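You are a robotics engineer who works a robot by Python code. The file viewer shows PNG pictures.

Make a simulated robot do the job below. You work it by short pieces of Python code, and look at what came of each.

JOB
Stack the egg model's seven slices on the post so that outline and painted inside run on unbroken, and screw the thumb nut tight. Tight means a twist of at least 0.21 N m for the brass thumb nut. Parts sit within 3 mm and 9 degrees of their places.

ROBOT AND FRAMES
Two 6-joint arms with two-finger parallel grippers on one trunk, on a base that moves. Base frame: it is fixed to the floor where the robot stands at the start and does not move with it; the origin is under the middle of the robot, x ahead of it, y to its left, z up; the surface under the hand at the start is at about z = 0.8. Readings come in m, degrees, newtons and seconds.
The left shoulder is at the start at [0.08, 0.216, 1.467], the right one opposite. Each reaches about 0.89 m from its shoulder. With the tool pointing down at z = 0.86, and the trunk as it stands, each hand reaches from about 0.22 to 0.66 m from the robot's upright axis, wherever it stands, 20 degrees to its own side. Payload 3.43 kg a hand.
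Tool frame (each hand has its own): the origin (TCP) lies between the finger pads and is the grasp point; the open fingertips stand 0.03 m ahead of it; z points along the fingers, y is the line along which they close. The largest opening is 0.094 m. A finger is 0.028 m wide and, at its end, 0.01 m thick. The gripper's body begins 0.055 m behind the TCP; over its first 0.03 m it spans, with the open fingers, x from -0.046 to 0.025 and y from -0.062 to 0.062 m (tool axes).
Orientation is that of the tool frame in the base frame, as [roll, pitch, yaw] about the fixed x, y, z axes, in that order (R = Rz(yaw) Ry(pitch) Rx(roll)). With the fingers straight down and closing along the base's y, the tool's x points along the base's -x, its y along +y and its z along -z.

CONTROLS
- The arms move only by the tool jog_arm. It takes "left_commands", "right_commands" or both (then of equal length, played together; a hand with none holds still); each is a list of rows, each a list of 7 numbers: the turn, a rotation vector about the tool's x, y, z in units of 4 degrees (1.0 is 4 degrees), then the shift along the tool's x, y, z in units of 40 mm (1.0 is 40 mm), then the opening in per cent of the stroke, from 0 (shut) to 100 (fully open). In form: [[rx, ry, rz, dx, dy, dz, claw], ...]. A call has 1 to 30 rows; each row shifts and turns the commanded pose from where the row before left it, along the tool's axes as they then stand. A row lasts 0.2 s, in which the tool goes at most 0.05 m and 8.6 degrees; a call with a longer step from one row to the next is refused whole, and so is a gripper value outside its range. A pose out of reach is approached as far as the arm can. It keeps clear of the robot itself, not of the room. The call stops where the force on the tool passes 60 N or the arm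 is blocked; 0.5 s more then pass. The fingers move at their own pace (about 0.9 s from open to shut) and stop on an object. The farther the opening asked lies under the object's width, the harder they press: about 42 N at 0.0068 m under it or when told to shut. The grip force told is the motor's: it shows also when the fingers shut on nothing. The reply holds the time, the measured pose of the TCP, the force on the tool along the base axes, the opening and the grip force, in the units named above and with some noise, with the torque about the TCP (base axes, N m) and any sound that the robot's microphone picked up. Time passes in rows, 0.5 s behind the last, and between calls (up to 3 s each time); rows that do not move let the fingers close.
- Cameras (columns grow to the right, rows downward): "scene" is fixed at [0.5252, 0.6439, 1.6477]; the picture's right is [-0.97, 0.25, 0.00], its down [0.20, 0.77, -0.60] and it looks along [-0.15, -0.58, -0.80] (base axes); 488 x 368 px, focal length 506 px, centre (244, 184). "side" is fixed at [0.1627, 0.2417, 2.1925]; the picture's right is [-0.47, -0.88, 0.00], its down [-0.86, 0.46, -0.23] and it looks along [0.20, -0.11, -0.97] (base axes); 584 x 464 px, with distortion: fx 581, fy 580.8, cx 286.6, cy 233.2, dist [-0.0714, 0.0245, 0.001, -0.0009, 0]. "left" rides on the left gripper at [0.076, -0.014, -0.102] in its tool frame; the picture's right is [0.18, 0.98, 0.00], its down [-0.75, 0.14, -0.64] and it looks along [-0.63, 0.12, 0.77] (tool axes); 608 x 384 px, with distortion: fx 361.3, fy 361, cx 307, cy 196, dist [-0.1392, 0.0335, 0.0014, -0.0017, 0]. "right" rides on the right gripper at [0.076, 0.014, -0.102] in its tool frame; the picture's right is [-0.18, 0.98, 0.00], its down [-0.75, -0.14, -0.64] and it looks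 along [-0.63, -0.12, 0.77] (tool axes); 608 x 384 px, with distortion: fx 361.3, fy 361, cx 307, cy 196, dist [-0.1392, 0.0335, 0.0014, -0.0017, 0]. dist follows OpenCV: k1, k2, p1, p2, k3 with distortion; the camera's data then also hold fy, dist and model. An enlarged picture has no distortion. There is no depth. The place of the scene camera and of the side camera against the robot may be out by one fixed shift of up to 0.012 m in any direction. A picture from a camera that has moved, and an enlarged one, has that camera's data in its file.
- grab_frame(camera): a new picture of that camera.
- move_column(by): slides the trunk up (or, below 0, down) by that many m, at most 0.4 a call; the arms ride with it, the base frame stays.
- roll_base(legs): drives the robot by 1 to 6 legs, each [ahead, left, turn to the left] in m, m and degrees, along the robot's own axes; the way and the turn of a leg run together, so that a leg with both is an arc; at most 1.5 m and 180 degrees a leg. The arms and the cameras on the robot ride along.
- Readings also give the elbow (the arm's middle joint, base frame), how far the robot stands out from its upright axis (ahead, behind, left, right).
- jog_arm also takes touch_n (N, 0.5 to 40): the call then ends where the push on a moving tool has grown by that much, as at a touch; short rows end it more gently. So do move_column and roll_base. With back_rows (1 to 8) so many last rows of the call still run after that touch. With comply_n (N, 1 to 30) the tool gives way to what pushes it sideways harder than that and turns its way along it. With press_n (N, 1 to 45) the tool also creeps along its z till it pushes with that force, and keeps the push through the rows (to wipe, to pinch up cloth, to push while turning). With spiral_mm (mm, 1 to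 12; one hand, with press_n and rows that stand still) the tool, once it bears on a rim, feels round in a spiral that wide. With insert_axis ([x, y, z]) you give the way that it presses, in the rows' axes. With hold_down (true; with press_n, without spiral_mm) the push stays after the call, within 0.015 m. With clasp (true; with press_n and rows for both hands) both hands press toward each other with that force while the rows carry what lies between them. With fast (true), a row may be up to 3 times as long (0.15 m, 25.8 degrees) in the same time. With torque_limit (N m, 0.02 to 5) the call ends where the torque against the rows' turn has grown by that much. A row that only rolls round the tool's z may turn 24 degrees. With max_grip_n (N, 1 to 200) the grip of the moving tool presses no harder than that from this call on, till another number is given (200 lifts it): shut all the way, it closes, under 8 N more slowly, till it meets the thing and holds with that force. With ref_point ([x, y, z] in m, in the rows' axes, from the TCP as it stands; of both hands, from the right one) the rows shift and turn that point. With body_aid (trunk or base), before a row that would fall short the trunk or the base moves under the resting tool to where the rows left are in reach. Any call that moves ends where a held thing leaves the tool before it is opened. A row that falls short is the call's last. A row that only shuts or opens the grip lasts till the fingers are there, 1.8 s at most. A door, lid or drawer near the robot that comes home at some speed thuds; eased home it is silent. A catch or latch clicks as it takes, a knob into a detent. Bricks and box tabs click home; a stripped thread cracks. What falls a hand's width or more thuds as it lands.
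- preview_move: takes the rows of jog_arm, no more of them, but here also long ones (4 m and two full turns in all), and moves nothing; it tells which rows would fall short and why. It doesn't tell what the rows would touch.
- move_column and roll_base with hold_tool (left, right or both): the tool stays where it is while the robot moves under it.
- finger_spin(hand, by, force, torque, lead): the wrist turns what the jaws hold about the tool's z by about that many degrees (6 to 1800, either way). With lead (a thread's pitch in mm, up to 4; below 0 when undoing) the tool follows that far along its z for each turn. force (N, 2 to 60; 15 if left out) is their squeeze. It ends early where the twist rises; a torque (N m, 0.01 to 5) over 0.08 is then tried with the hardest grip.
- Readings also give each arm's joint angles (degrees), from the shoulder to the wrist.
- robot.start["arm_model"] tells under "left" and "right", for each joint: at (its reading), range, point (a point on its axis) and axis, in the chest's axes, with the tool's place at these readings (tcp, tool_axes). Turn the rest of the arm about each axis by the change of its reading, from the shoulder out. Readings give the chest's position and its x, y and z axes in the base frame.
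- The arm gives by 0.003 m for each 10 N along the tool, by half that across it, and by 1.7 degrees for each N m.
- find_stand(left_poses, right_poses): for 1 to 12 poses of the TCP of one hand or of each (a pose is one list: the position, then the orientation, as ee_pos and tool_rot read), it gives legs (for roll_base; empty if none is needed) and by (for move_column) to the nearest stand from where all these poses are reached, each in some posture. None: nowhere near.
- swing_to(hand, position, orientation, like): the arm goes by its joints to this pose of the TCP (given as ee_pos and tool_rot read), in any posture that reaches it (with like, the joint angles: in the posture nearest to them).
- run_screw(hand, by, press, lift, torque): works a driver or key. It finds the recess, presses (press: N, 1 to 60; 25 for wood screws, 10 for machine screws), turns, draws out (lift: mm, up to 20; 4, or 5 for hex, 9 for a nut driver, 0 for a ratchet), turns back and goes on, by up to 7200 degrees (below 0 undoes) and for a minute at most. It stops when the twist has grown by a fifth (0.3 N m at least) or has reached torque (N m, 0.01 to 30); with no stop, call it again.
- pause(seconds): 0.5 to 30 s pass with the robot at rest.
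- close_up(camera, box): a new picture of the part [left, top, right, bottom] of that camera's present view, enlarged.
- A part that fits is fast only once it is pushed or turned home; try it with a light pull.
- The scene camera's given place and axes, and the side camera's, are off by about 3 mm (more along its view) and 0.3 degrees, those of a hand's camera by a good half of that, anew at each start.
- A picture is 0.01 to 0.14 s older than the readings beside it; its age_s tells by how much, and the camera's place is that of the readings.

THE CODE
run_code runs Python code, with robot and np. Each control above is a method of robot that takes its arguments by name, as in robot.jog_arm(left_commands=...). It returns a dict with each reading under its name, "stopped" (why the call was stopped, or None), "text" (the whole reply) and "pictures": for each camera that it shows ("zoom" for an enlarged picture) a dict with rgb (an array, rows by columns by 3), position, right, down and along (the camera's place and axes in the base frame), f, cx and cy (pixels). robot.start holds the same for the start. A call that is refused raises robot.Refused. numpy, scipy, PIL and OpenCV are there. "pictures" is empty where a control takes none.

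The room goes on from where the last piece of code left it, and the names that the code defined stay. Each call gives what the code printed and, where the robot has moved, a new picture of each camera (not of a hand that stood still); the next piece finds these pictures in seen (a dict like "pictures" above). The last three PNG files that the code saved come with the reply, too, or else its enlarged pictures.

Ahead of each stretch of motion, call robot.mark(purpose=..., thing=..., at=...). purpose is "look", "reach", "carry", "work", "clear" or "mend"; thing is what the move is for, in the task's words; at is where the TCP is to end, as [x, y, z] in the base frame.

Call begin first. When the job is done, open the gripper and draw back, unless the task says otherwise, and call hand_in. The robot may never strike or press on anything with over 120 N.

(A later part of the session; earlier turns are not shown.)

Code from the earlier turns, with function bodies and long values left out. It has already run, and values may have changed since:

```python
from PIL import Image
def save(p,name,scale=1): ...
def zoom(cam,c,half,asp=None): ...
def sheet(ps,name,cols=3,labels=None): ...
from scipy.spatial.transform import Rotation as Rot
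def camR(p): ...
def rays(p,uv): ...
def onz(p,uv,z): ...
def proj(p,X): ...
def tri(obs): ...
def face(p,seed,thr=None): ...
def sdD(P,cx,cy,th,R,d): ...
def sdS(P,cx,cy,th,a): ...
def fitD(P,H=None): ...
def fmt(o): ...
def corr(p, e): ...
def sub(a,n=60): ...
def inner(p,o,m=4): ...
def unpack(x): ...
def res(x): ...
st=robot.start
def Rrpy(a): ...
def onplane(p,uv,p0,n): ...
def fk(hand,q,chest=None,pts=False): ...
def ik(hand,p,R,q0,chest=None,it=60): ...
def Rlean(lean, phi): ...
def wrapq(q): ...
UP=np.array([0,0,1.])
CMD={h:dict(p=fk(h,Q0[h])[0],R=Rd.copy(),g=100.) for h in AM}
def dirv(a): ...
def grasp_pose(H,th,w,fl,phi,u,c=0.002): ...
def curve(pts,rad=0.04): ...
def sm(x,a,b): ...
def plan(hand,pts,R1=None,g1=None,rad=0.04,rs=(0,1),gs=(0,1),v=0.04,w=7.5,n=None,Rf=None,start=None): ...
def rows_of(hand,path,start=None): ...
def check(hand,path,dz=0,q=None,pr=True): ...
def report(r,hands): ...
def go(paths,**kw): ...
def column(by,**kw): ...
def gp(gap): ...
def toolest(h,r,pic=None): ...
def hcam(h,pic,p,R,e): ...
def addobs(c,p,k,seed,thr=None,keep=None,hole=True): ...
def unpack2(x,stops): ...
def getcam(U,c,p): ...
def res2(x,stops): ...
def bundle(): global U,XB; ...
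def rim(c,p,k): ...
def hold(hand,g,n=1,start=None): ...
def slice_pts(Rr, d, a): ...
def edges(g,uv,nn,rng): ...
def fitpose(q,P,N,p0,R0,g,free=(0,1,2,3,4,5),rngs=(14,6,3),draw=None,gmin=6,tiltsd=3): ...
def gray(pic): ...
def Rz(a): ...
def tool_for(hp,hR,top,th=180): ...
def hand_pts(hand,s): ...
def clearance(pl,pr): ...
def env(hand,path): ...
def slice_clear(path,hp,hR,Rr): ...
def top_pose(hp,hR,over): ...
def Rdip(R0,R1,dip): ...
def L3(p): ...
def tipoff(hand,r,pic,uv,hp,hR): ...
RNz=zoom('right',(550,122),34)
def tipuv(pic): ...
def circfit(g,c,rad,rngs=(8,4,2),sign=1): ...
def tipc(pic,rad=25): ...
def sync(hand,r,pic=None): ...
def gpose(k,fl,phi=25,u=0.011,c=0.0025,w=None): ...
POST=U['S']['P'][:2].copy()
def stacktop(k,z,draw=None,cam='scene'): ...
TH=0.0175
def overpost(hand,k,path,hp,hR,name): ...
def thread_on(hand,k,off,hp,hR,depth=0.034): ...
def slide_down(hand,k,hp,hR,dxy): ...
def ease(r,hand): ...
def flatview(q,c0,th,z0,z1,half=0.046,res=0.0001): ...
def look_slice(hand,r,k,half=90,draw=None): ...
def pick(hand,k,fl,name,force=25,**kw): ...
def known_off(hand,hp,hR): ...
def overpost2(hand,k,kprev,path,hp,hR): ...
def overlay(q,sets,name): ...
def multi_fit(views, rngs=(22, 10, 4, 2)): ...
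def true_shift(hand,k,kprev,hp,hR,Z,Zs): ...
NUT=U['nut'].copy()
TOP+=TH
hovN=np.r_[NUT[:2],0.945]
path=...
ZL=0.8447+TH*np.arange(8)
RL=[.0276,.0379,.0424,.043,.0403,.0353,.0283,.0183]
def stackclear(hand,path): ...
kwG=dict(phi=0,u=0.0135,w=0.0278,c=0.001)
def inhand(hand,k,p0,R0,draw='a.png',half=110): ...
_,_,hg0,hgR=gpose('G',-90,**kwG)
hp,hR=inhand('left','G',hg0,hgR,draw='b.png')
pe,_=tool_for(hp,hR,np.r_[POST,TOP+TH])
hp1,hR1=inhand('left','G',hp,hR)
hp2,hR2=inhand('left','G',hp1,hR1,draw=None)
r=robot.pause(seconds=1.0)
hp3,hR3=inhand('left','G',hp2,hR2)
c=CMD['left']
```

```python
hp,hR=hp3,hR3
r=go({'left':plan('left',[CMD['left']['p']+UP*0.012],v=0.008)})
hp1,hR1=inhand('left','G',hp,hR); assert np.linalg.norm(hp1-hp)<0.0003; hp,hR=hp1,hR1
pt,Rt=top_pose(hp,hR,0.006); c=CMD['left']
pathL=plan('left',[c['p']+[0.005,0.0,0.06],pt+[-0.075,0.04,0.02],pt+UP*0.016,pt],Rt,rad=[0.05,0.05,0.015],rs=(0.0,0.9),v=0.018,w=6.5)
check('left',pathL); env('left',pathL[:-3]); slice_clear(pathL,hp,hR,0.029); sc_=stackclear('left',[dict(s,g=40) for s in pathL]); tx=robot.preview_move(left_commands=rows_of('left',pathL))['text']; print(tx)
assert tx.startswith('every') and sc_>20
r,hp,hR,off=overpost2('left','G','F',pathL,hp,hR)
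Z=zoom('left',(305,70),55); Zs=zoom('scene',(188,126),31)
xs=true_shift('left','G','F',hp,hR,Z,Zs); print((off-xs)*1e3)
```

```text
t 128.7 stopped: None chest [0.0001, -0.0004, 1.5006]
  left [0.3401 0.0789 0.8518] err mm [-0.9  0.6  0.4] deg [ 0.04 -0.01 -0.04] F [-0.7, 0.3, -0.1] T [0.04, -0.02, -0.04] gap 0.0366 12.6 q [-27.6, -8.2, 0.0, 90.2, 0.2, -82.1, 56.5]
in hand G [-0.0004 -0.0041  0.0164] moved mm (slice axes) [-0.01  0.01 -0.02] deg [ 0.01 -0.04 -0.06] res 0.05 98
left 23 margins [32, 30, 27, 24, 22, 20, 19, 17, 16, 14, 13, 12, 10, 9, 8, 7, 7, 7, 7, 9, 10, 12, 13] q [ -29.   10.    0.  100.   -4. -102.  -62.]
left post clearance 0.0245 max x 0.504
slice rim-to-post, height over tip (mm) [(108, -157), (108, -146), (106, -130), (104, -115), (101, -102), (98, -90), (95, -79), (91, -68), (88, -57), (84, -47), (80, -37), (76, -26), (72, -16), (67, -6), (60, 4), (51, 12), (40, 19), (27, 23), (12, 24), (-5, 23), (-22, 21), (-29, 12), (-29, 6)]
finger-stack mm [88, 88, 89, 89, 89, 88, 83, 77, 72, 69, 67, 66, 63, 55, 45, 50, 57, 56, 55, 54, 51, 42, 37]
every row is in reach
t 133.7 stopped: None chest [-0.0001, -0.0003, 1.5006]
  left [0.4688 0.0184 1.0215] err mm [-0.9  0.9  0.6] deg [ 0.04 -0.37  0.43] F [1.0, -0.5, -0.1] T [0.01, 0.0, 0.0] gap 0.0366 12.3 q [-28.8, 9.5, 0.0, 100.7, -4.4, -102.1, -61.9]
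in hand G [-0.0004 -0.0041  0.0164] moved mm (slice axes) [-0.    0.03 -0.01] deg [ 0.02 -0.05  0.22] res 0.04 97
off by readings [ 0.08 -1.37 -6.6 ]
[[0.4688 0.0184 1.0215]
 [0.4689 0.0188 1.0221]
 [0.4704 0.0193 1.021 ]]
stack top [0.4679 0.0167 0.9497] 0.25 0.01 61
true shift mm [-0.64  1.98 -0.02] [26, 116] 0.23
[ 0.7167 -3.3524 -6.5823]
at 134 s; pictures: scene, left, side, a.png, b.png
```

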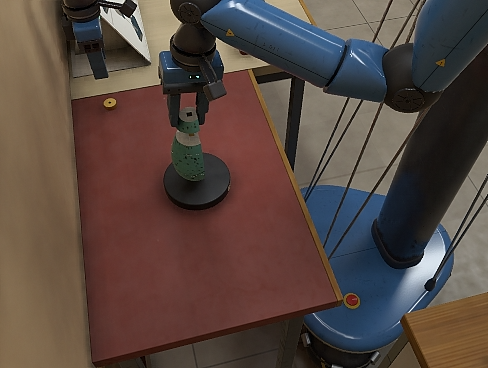

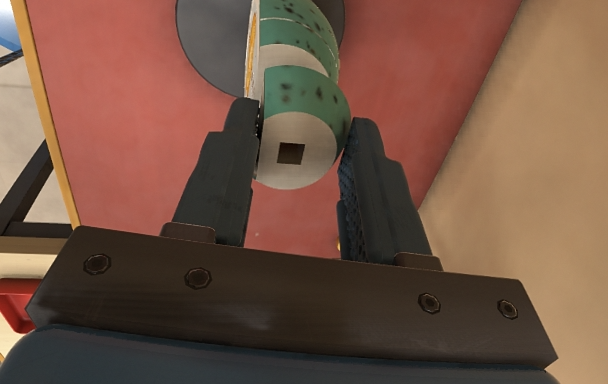

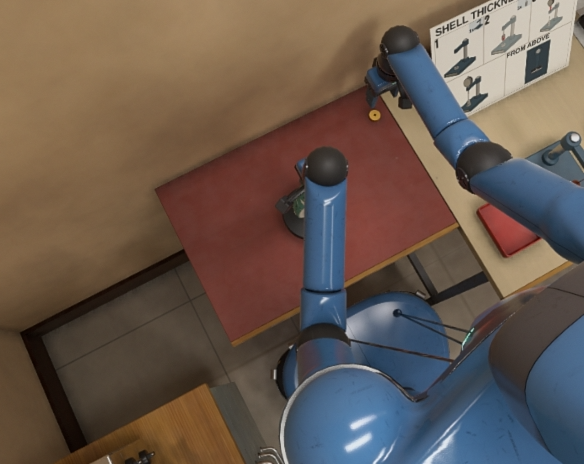

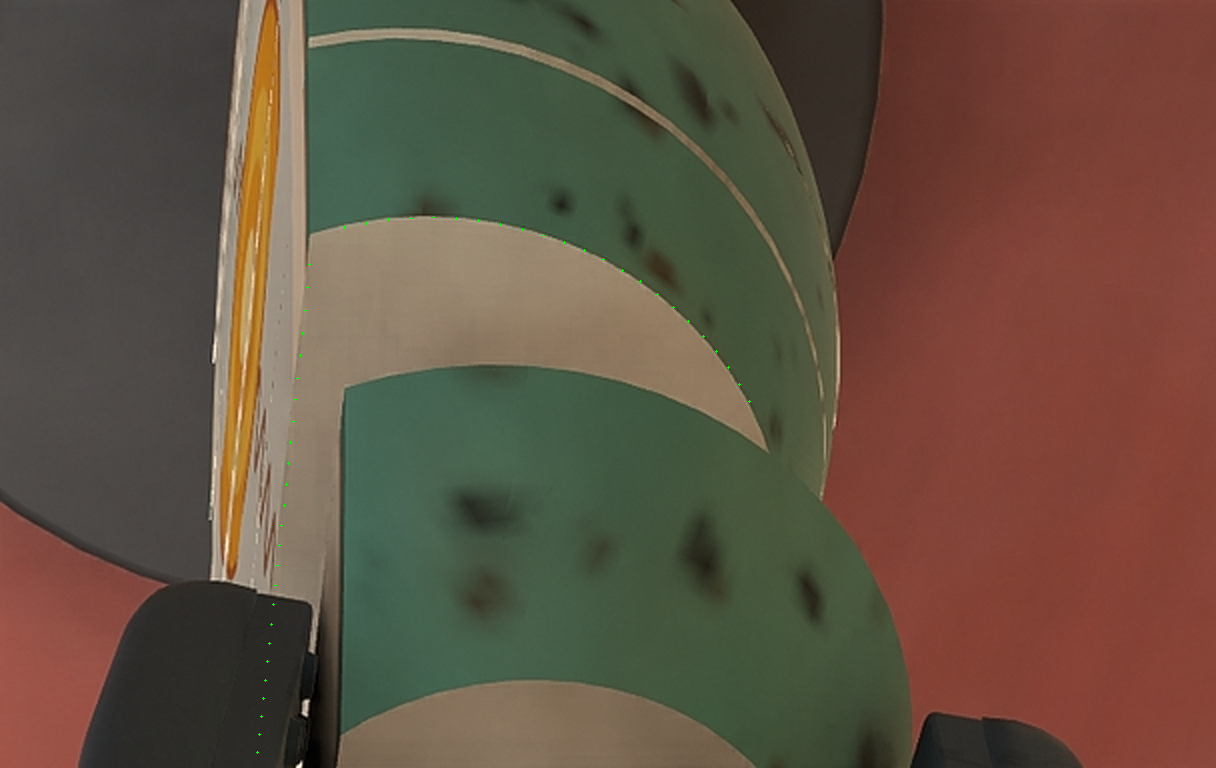

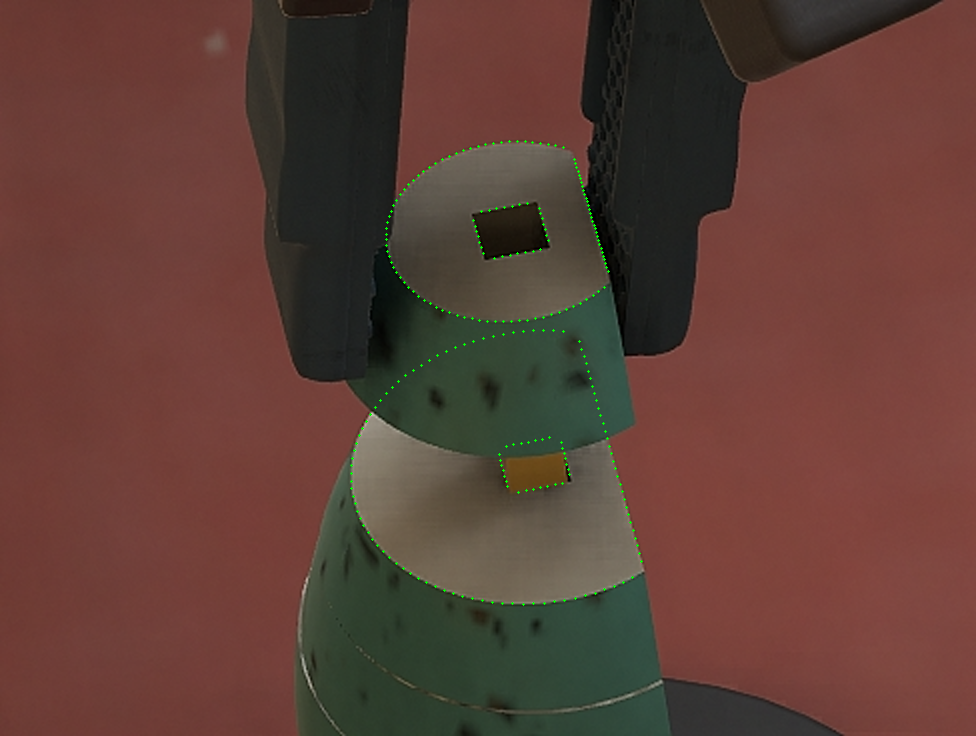

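```python
o_=off-xs; o_[1]+=0.0003
r,hp,hR,ZH=thread_on('left','G',o_,hp,hR,0.021)
off=known_off('left',hp,hR)
Z=zoom('left',(305,70),55); Zs=zoom('scene',(188,126),31)
xs=true_shift('left','G','F',hp,hR,Z,Zs); print((off-xs)*1e3); save(ZH,'c.png',2)
```

```text
t 135.7 stopped: None chest [0.0002, -0.0005, 1.5006]
  left [0.4693 0.0156 1.0004] err mm [-1.  -0.2 -0.1] deg [0.02 0.27 0.04] F [-0.6, 0.1, -0.4] T [-0.01, 0.01, 0.0] gap 0.0366 12.3 q [-29.2, 9.5, 0.0, 96.8, -4.2, -98.8, -61.7]
mean F [0.25, 0.16, 0.05]
in hand G [-0.0005 -0.004   0.0165] moved mm (slice axes) [-0.02  0.02 -0.04] deg [ 0.03 -0.04 -0.08] res 0.04 95
off by readings [ 0.42  2.3  14.29]
stack top [0.469  0.0168 0.9497] 3.09 0.39 21
true shift mm [0.41 1.21 0.1 ] [8, 117] 0.25
[ 0.0093  1.0884 14.1918]
at 136 s; pictures: scene, left, side, a.png, b.png, c.png
```

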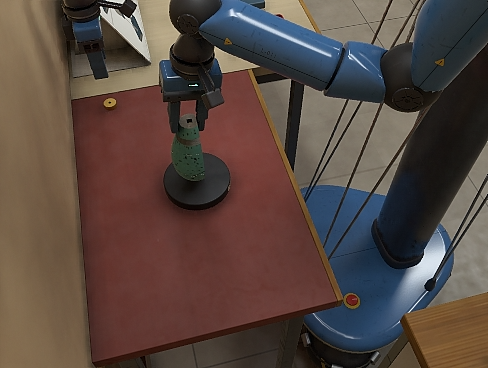

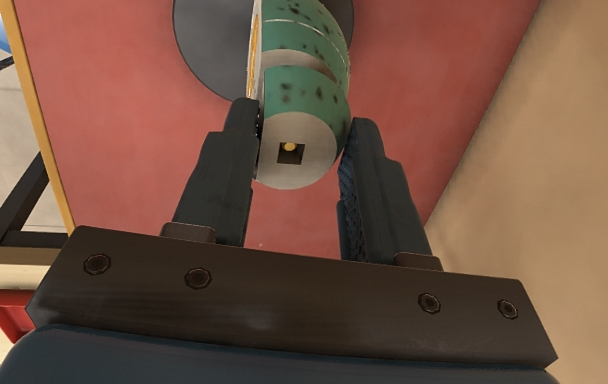

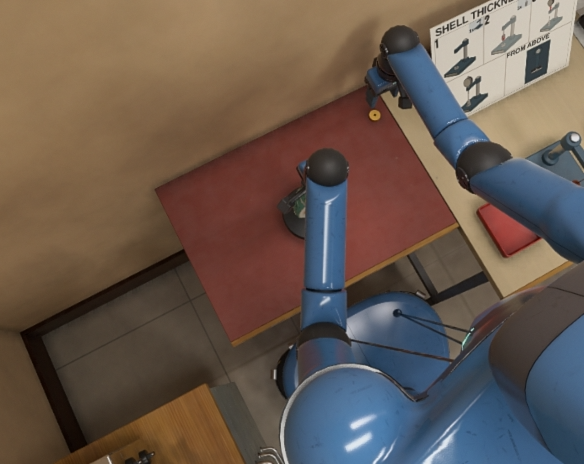

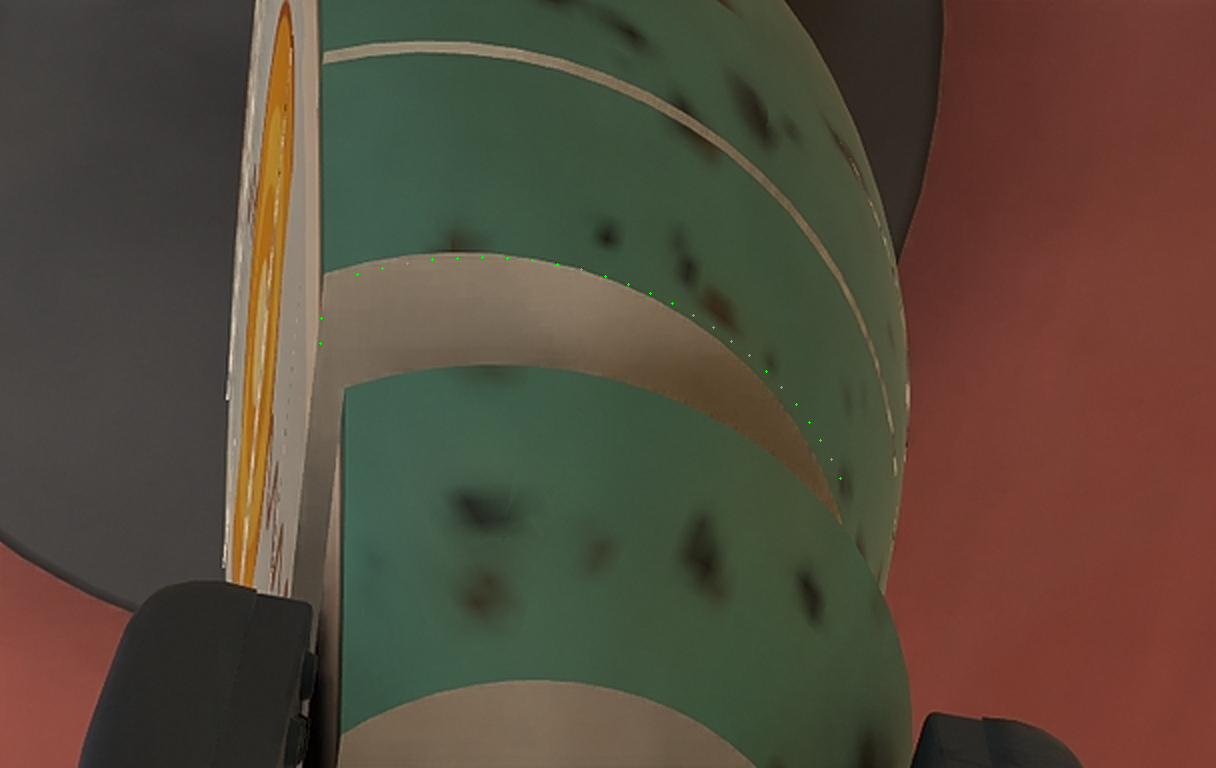

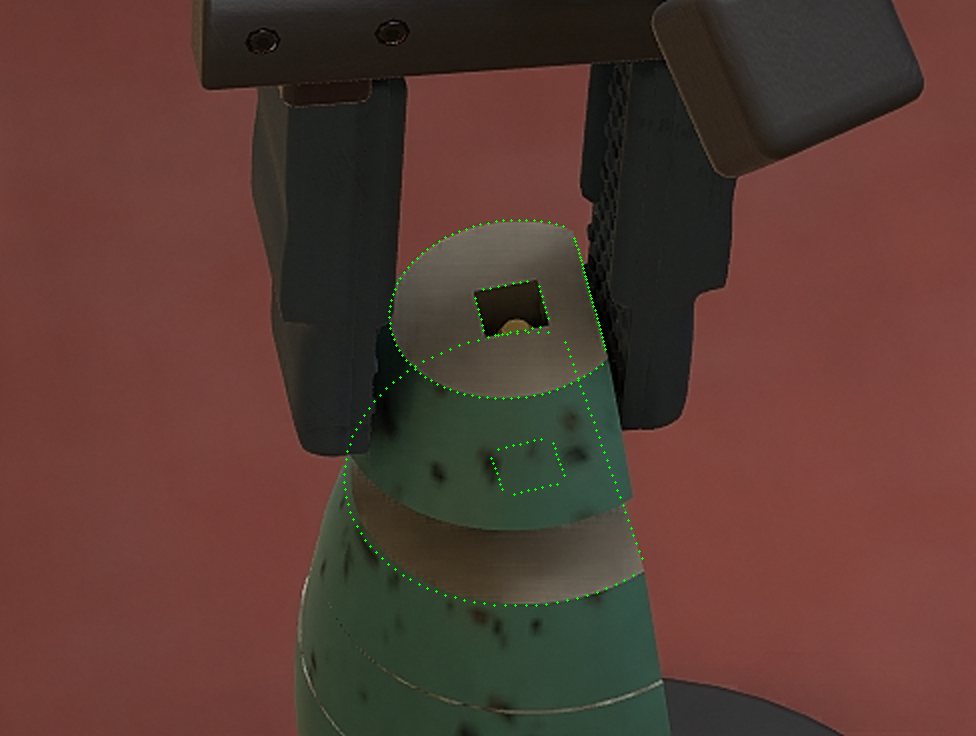

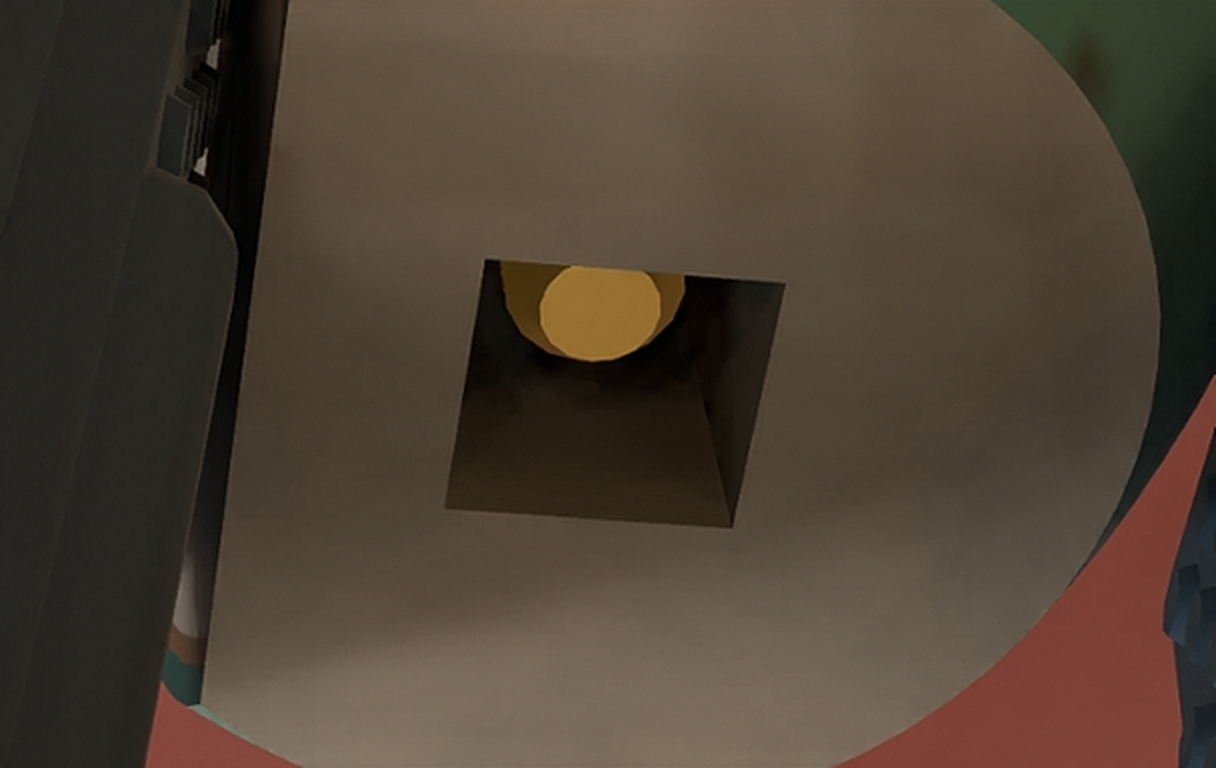

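```python
o2=tipoff('left',r,ZH,(300,155.5),hp,hR)
c=CMD['left']; q=hcam('left',ZH,c['p']+xs,c['R'],U['E']['left']); T3,e=tri([(q,(300,155.5)),(getcam(U,'scene',Zs),(258,166))]); o3=T3-(c['p']+xs+c['R']@(hp-hR[:,2]*TH)); print(T3,e,o3*1e3)
dxy=np.clip((o2[:2]+(off-xs)[:2])/2,-0.001,0.001); print(dxy)
zb=(c['p']+c['R']@(hp-hR[:,2]*TH))[2]; D_=zb-TOP
zs=[0.0012,0.003,0.006,0.009,0.012,D_-0.002,D_,D_+0.0015,D_+0.003,D_+0.0045]
path=[dict(c,p=c['p']+np.r_[dxy,-z]) for z in zs]
r=go({'left':path},touch_n=3)
hp2,hR2=inhand('left','G',hp,hR); sync('left',r,robot.grab_frame(camera='left')['pictures']['left']); c=CMD['left']
print('bottom',c['p']+c['R']@(hp2-hR2[:,2]*TH),'seat',TOP); save(zoom('scene',(188,135),31),'b.png',2)
```

```text
tip [0.4676 0.0158 0.9806] hole bottom [0.4677 0.0147 0.9663] off mm [-0.16  1.18 14.29] slice rot [ 0.09  0.37 -0.03]
[0.4682 0.0163 0.9793] [0.00012147551828922229, 0.00012147551828924527] [ 0.0562  0.3976 12.8943]
[-0.0001  0.001 ]
t 138.0 stopped: stopped in row 9 (left hand): the force on the tool changed by as much as was asked; the commanded pose now lies on the row's line, as far along as the tool got chest [0.0002, -0.0005, 1.5006]
  left [0.4712 0.0161 0.9846] err mm [ 1.9 -0.   5. ] deg [-0.1  -0.15 -0.01] F [0.4, -0.3, 0.6] T [-0.04, -0.03, -0.01] gap 0.0366 12.3 q [-29.0, 9.0, 0.0, 94.5, -4.1, -95.9, -61.6]
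in hand G [-0.0005 -0.004   0.0165] moved mm (slice axes) [-0.01  0.02 -0.04] deg [0.02 0.01 0.17] res 0.04 87
bottom [0.4688 0.0156 0.9501] seat 0.9496999999999998
at 138 s; pictures: scene, left, side, a.png, b.png
```

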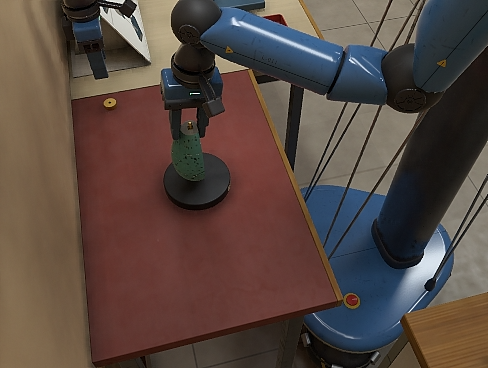

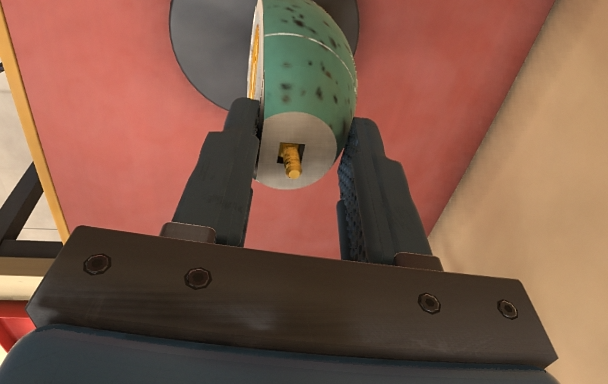

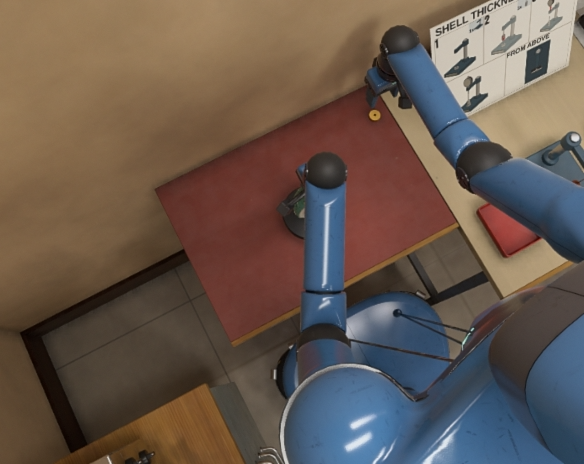

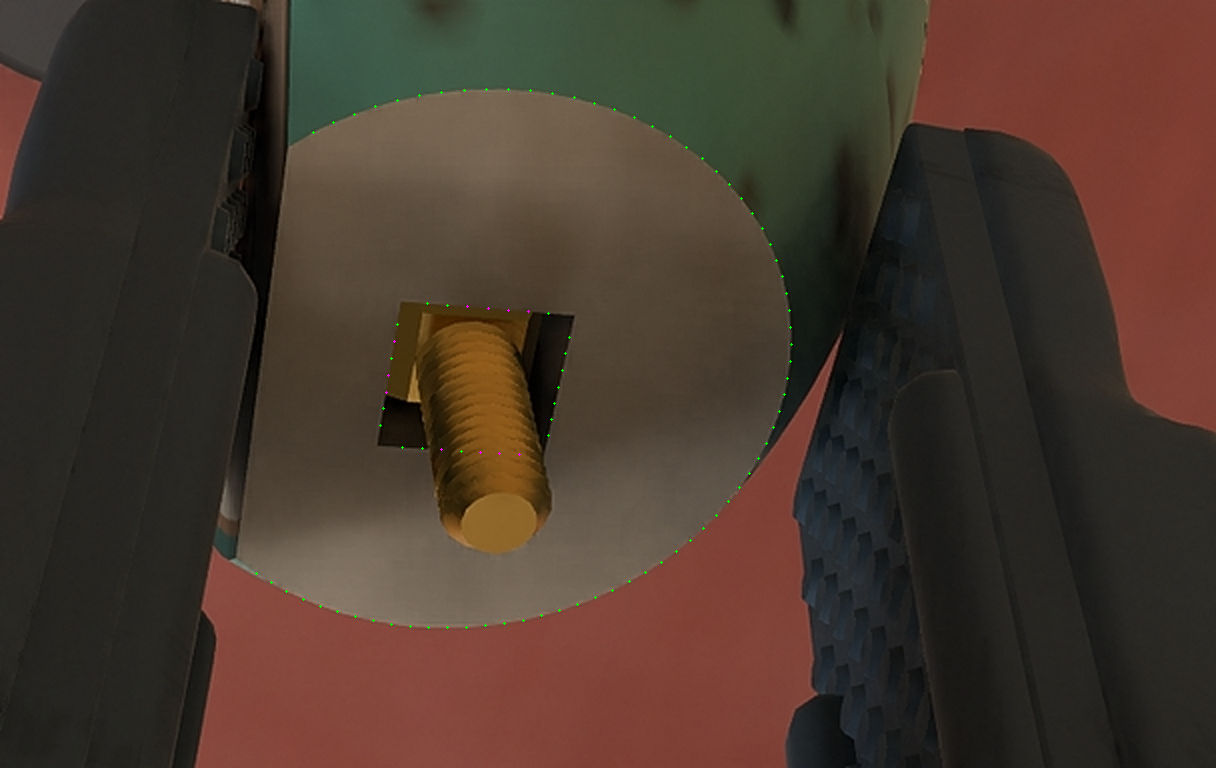

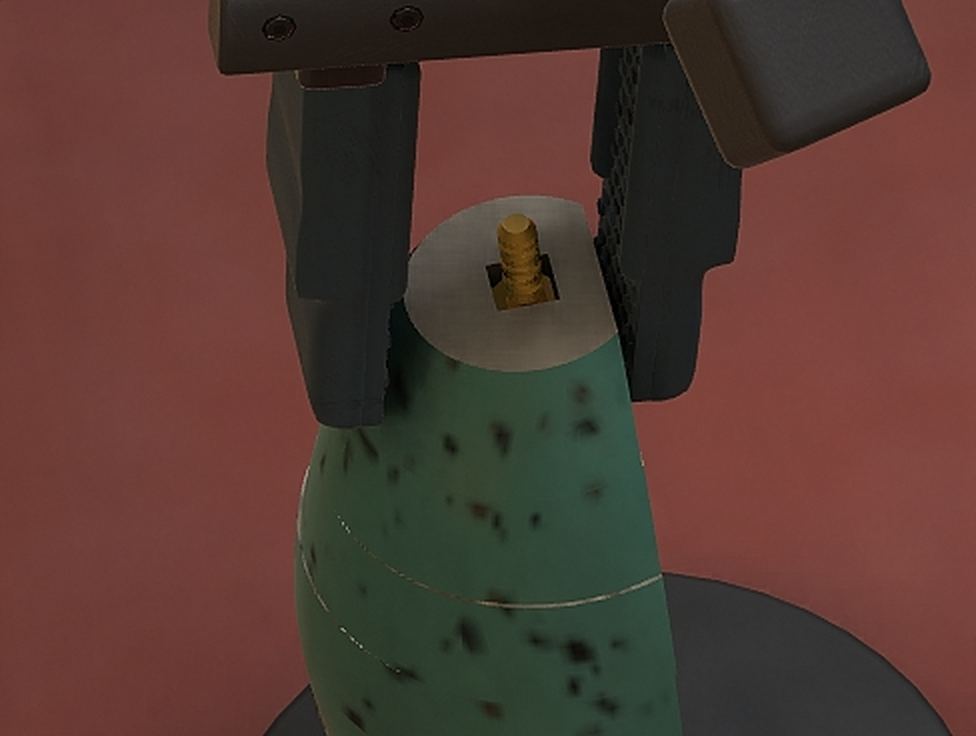

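```python
TOP+=TH
c=CMD['left']; op=hold('left',gp(0.062),2); park=np.array([0.335,0.145,1.02]); Rp=Rlean(-45,-28)
path=op+plan('left',[c['p']+[-0.008,0.06,0.035],park],Rp,100,rad=0.05,rs=(0.25,1),gs=(0,0.4),start=op[-1],v=0.035)
check('left',path); env('left',path); check('left',path[-1:],dz=-0.075); tx=robot.preview_move(left_commands=rows_of('left',path))['text']; print(tx)
cl=clearance(path[-1:],[dict(p=np.r_[POST,z],R=Rlean(a_,0),g=50) for a_ in range(0,360,15) for z in (0.995,1.02)]); print(cl,proj(hcam('left',st['pictures']['left'],park,Rp,U['E']['left']),[np.r_[POST,0.995],np.r_[POST,0.83]]))
assert tx.startswith('every') and stackclear('left',path)>=5 and cl>0.04
robot.mark(purpose='clear',thing='seventh (top) egg slice',at=L3(park))
r=go({'left':path}); sync('left',r,robot.grab_frame(camera='left')['pictures']['left'])
stacktop('G',TOP)
c=CMD['left']; ql=hcam('left',st['pictures']['left'],c['p'],c['R'],U['E']['left'])
save(zoom('left',proj(ql,np.r_[POST,0.9])[0],100),'a.png',2)
ZN=zoom('right',(307,62),32); save(ZN,'b.png',2)
```

```text
left 13 margins [19, 19, 18, 16, 14, 14, 16, 18, 21, 22, 19, 17, 16] q [ -1. -27.   0. 131.  19. -84. -43.]
left post clearance 0.011 max x 0.527
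left 1 margins [5] q [ -1. -23.   0. 142.  19. -98. -38.]
every row is in reach
0.064 [[275.2971 241.7657]
 [294.8623  87.2186]]
finger-stack mm [12, 12, 15, 23, 34, 46, 57, 70, 84, 101, 120, 136, 146]
t 141.5 stopped: None chest [-0.0, -0.0005, 1.5006]
  left [0.3346 0.1467 1.0199] err mm [-0.4  1.7 -0.1] deg [-0.15 -0.27 -0.15] F [-1.7, 0.0, -0.7] T [0.01, 0.01, -0.03] gap 0.0936 0.1 q [-0.2, -26.9, 0.0, 130.7, 19.7, -83.2, -43.6]
stack top G [0.4676 0.017  0.9672] yaw 0.02 0.24782944601793916 100
at 141 s; pictures: scene, left, side, a.png, b.png
```

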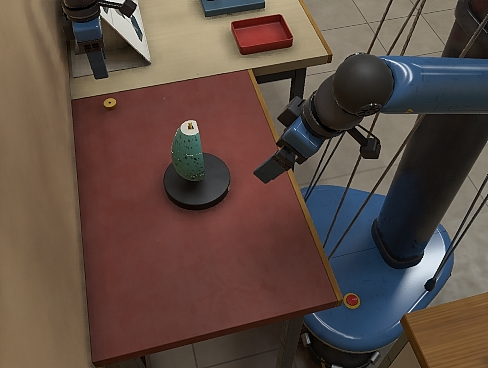

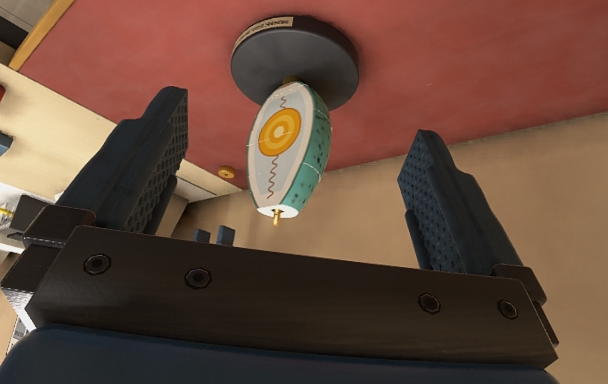

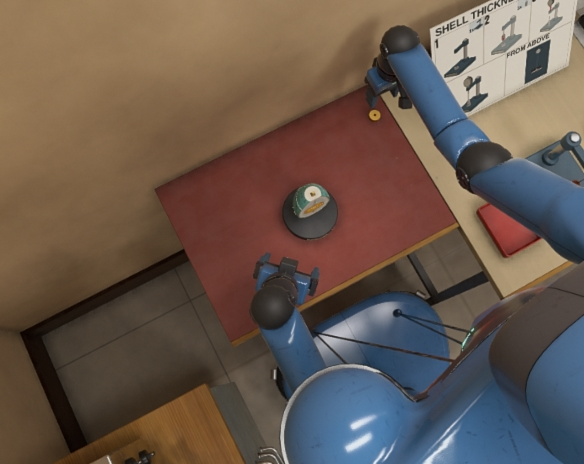

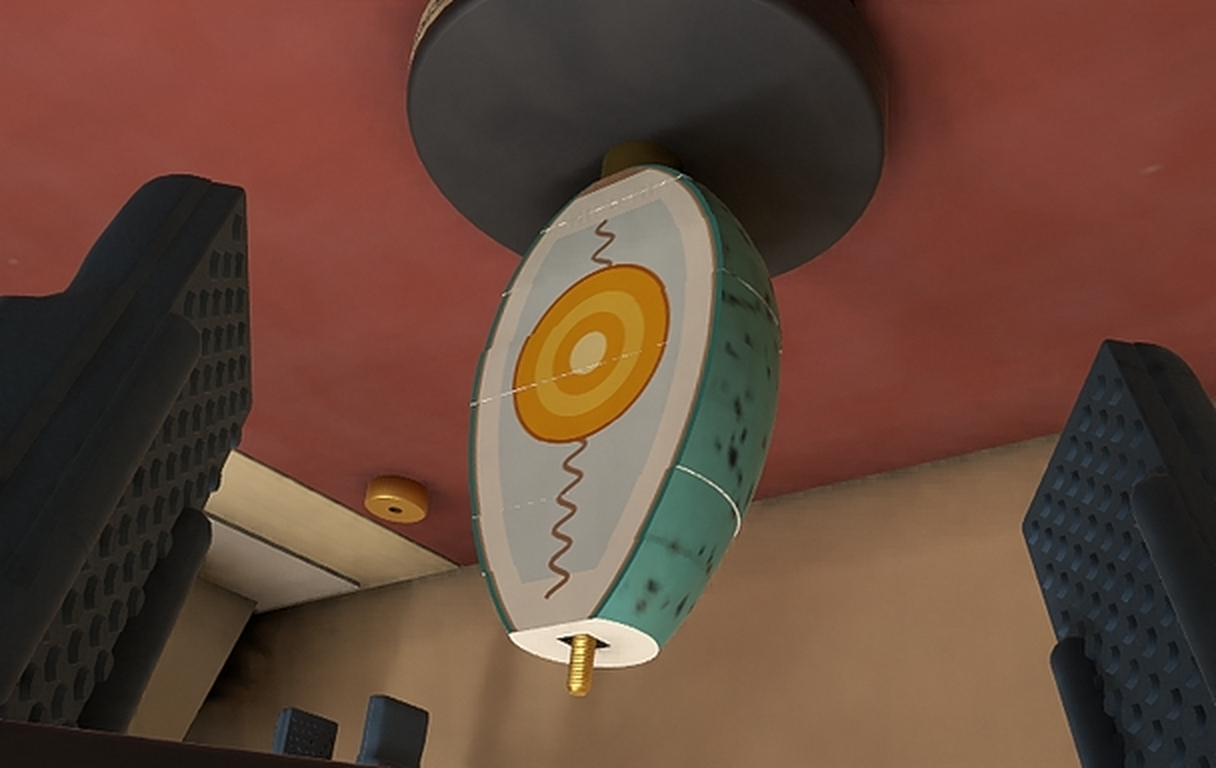

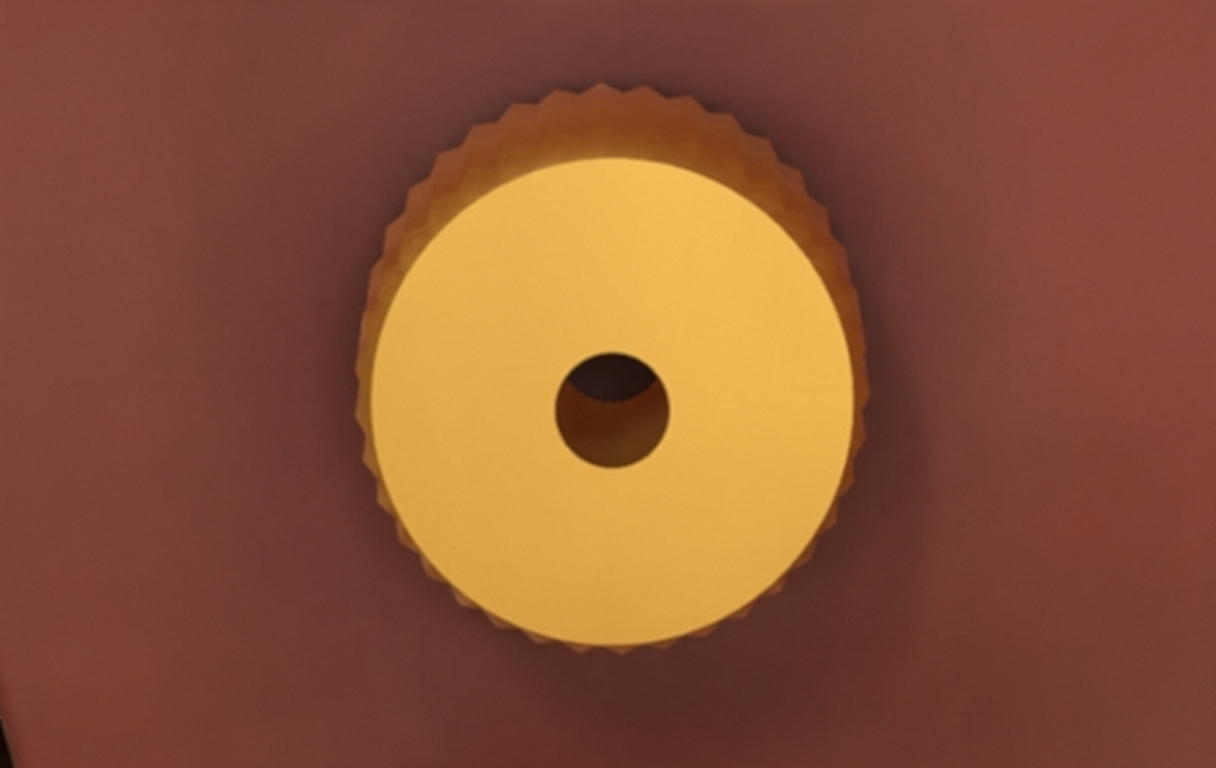

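```python
def nut_pts(R1,R2):
    t=np.linspace(0,2*np.pi,60,endpoint=False); n=np.c_[np.cos(t),np.sin(t),0*t]
    return np.vstack([n*R1,n[::2]*R2]),np.vstack([n,-n[::2]])
q=getcam(U,'R2',RNz); o=onz(q,[(175,690-462),(448,635-462),(335,532-462),(282,793-462),(278,670-462),(342,662-462)],NUT[2]); rr_=np.linalg.norm(o-NUT,axis=1); print(rr_)
NR1,NR2=rr_[:4].mean(),rr_[4:].mean()
def nut_in_tool(p0,half=45,draw='a.png',free=(0,1,2)):
    full=hcam('right',st['pictures']['right'],np.zeros(3),np.eye(3),U['E']['right'])
    pic=zoom('right',proj(full,p0)[0],half); q=hcam('right',pic,np.zeros(3),np.eye(3),U['E']['right'])
    R0=CMD['right']['R'].T if len(free)==3 else np.diag([-1.,1,-1])
    p,R,e,n=fitpose(q,*nut_pts(NR1,NR2),p0,R0,np.asarray(pic['rgb']).astype(float)[...,1],free=free,rngs=(30,14,6,3),draw=draw,gmin=3)
    print('nut top in tool mm',np.round(p*1e3,2),'axis',np.round(np.degrees(R[:2,2]),2),round(e,2),n); return p,R
pN=np.r_[NUT[:2],U['zt']-TH+0.0297+0.0025]
robot.mark(purpose='reach',thing='thumb nut',at=L3(pN))
r=column(-0.075); sync('right',r,robot.grab_frame(camera='right')['pictures']['right']); c=CMD['right']
npos,_=nut_in_tool(c['R'].T@(NUT-c['p'])); seenN=c['p']+c['R']@npos; print(seenN-NUT)
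CMD['right']['p']=c['p']-(seenN-NUT)
path=plan('right',[pN+UP*0.02,pN],Rlean(0,0),gp(0.042),v=0.012,rad=0.01,rs=(0,0.6)); check('right',path)
r=go({'right':path}); c=CMD['right']
npos,_=nut_in_tool(c['R'].T@(NUT-c['p']),half=55)
```

```text
[0.014  0.014  0.0139 0.014  0.0033 0.0032]
t 142.9 stopped: None chest [0.0005, -0.0001, 1.4261]
  left [0.3362 0.1463 0.9453] err mm [ 1.2 -0.1  0.2] deg [0.14 0.03 0.01] F [-0.1, 0.7, -0.6] T [0.0, -0.03, -0.01] gap 0.0936 0.2 q [-0.3, -26.9, 0.0, 130.8, 19.6, -83.3, -43.6]
  right [ 0.6173 -0.2535  0.8706] err mm [1.  0.5 1.4] deg [-0.02  0.   -0.1 ] F [0.3, -1.0, 0.6] T [0.01, 0.05, 0.0] gap 0.0516 0.1 q [4.1, 32.6, 0.0, 52.0, 0.2, -85.0, -4.0]
nut top in tool mm [-2.88 -0.63 60.61] axis [0.31 0.28] 0.07 90
[ 0.0011 -0.0005  0.0002]
right 6 margins [30, 32, 35, 37, 38, 37] q [  4.  36.   0.  39.   0. -75.  -4.]
t 144.8 stopped: None chest [0.0003, -0.0001, 1.4261]
  right [ 0.6182 -0.2538  0.8296] err mm [-0.3 -0.3 -1. ] deg [ 0.1 -0.  -0.2] F [0.8, -0.3, 0.6] T [-0.02, -0.04, -0.03] gap 0.0417 0.1 q [4.1, 36.4, 0.0, 37.9, 0.1, -74.3, -4.0]
nut top in tool mm [-0.63  0.28 20.76] axis [-0. -0.] 0.16 90
at 145 s; pictures: scene, right, left, side, a.png
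```

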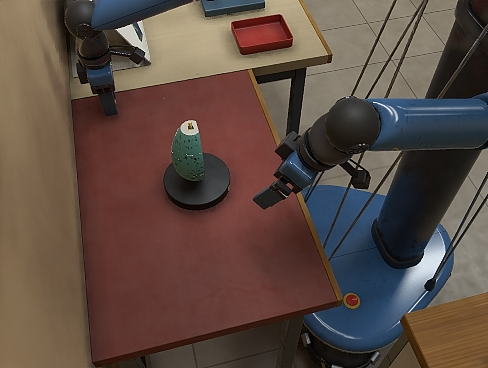

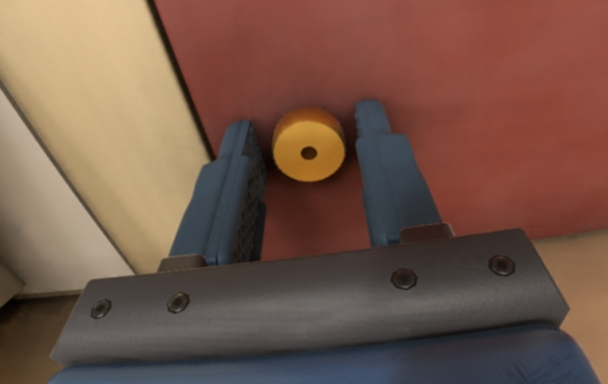

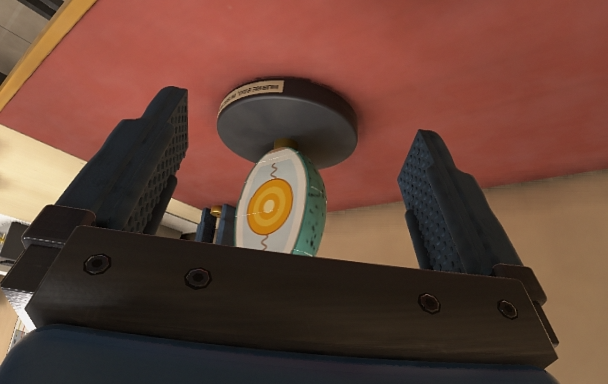

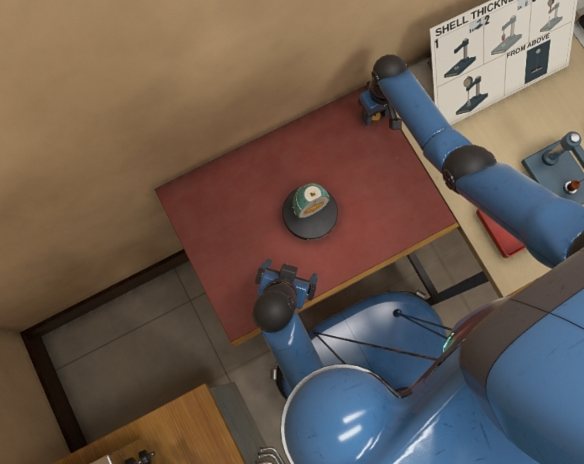

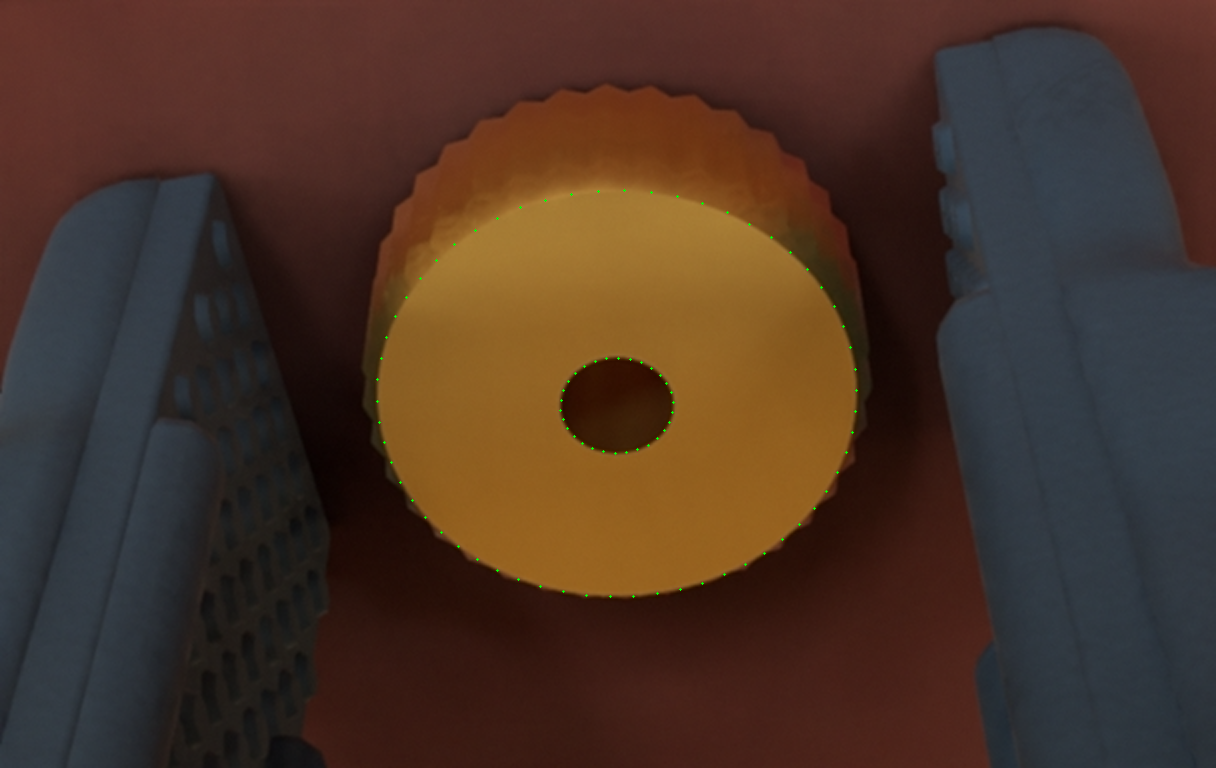

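```python
c=CMD['right']; s1=dict(c,p=c['p']+c['R']@[-0.0005,0,0],g=gp(0.036))
r=go({'right':[s1]+hold('right',0,3,s1)},max_grip_n=25)
npos,nR=nut_in_tool(npos,half=55,free=(0,1,2,3,4),draw=None)
NH=0.0112
robot.mark(purpose='carry',thing='thumb nut',at=L3(np.r_[POST,U['ztip']+NH+npos[2]]))
r=column(0.075); sync('right',r,robot.grab_frame(camera='right')['pictures']['right']); sync('left',r,robot.grab_frame(camera='left')['pictures']['left'])
npos,nR=nut_in_tool(npos,half=55,free=(0,1,2,3,4))
Rn=Rlean(75,0); ptN=np.r_[POST,U['ztip']+0.012+NH]-Rn@npos; c=CMD['right']
pathR=plan('right',[ptN+[0.04,-0.075,0.012],ptN+UP*0.010,ptN],Rn,rad=[0.06,0.012],rs=(0.05,0.9),v=0.035)
check('right',pathR); env('right',pathR); print(clearance([CMD['left']],pathR),robot.preview_move(right_commands=rows_of('right',pathR))['text'])
c=CMD['left']; ql=hcam('left',st['pictures']['left'],c['p'],c['R'],U['E']['left']); uvT=proj(ql,np.r_[POST,0.981])[0]; print(uvT)
ZLt=zoom('left',uvT,32); Image.fromarray(np.asarray(ZLt['rgb']).astype(np.uint8)).resize((1216,768),Image.LANCZOS).save('b.png')
```

```text
t 145.9 stopped: None chest [0.0003, -0.0001, 1.4261]
  right [ 0.6184 -0.2537  0.8296] err mm [-0.6 -0.2 -1. ] deg [ 0.   0.  -0.2] F [-0.8, -0.1, 0.6] T [0.01, -0.02, -0.02] gap 0.0286 23.5 q [4.1, 36.5, 0.0, 37.8, 0.0, -74.2, -3.9]
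nut top in tool mm [-0.55 -0.14 20.78] axis [ 0.35 -0.3 ] 0.18 81
t 147.4 stopped: None chest [0.0003, 0.0002, 1.5]
  left [0.3348 0.1467 1.0209] err mm [-0.2  0.3  0.8] deg [ 0.07 -0.04  0.01] F [1.2, -0.9, 0.9] T [0.0, -0.01, 0.02] gap 0.0936 0.1 q [-0.2, -26.9, 0.0, 130.8, 19.7, -83.4, -43.6]
  right [ 0.6191 -0.2544  0.9047] err mm [ 0.1 -0.9 -0.9] deg [ 0.   0.  -0.2] F [-0.3, 0.4, -0.5] T [0.03, -0.01, 0.0] gap 0.0286 24.6 q [4.1, 36.4, 0.0, 37.9, 0.0, -74.4, -3.9]
nut top in tool mm [-0.43 -0.12 20.58] axis [ 1.04 -0.96] 0.29 79
right 14 margins [37, 33, 27, 23, 19, 16, 14, 11, 9, 6, 5, 5, 5, 6] q [ -31.   17.    0.   92.    0. -109.  -44.]
right post clearance 0.0074 max x 0.672
0.1092 every row is in reach
[276.1624 224.7881]
at 147 s; pictures: scene, right, left, side, a.png, b.png
```

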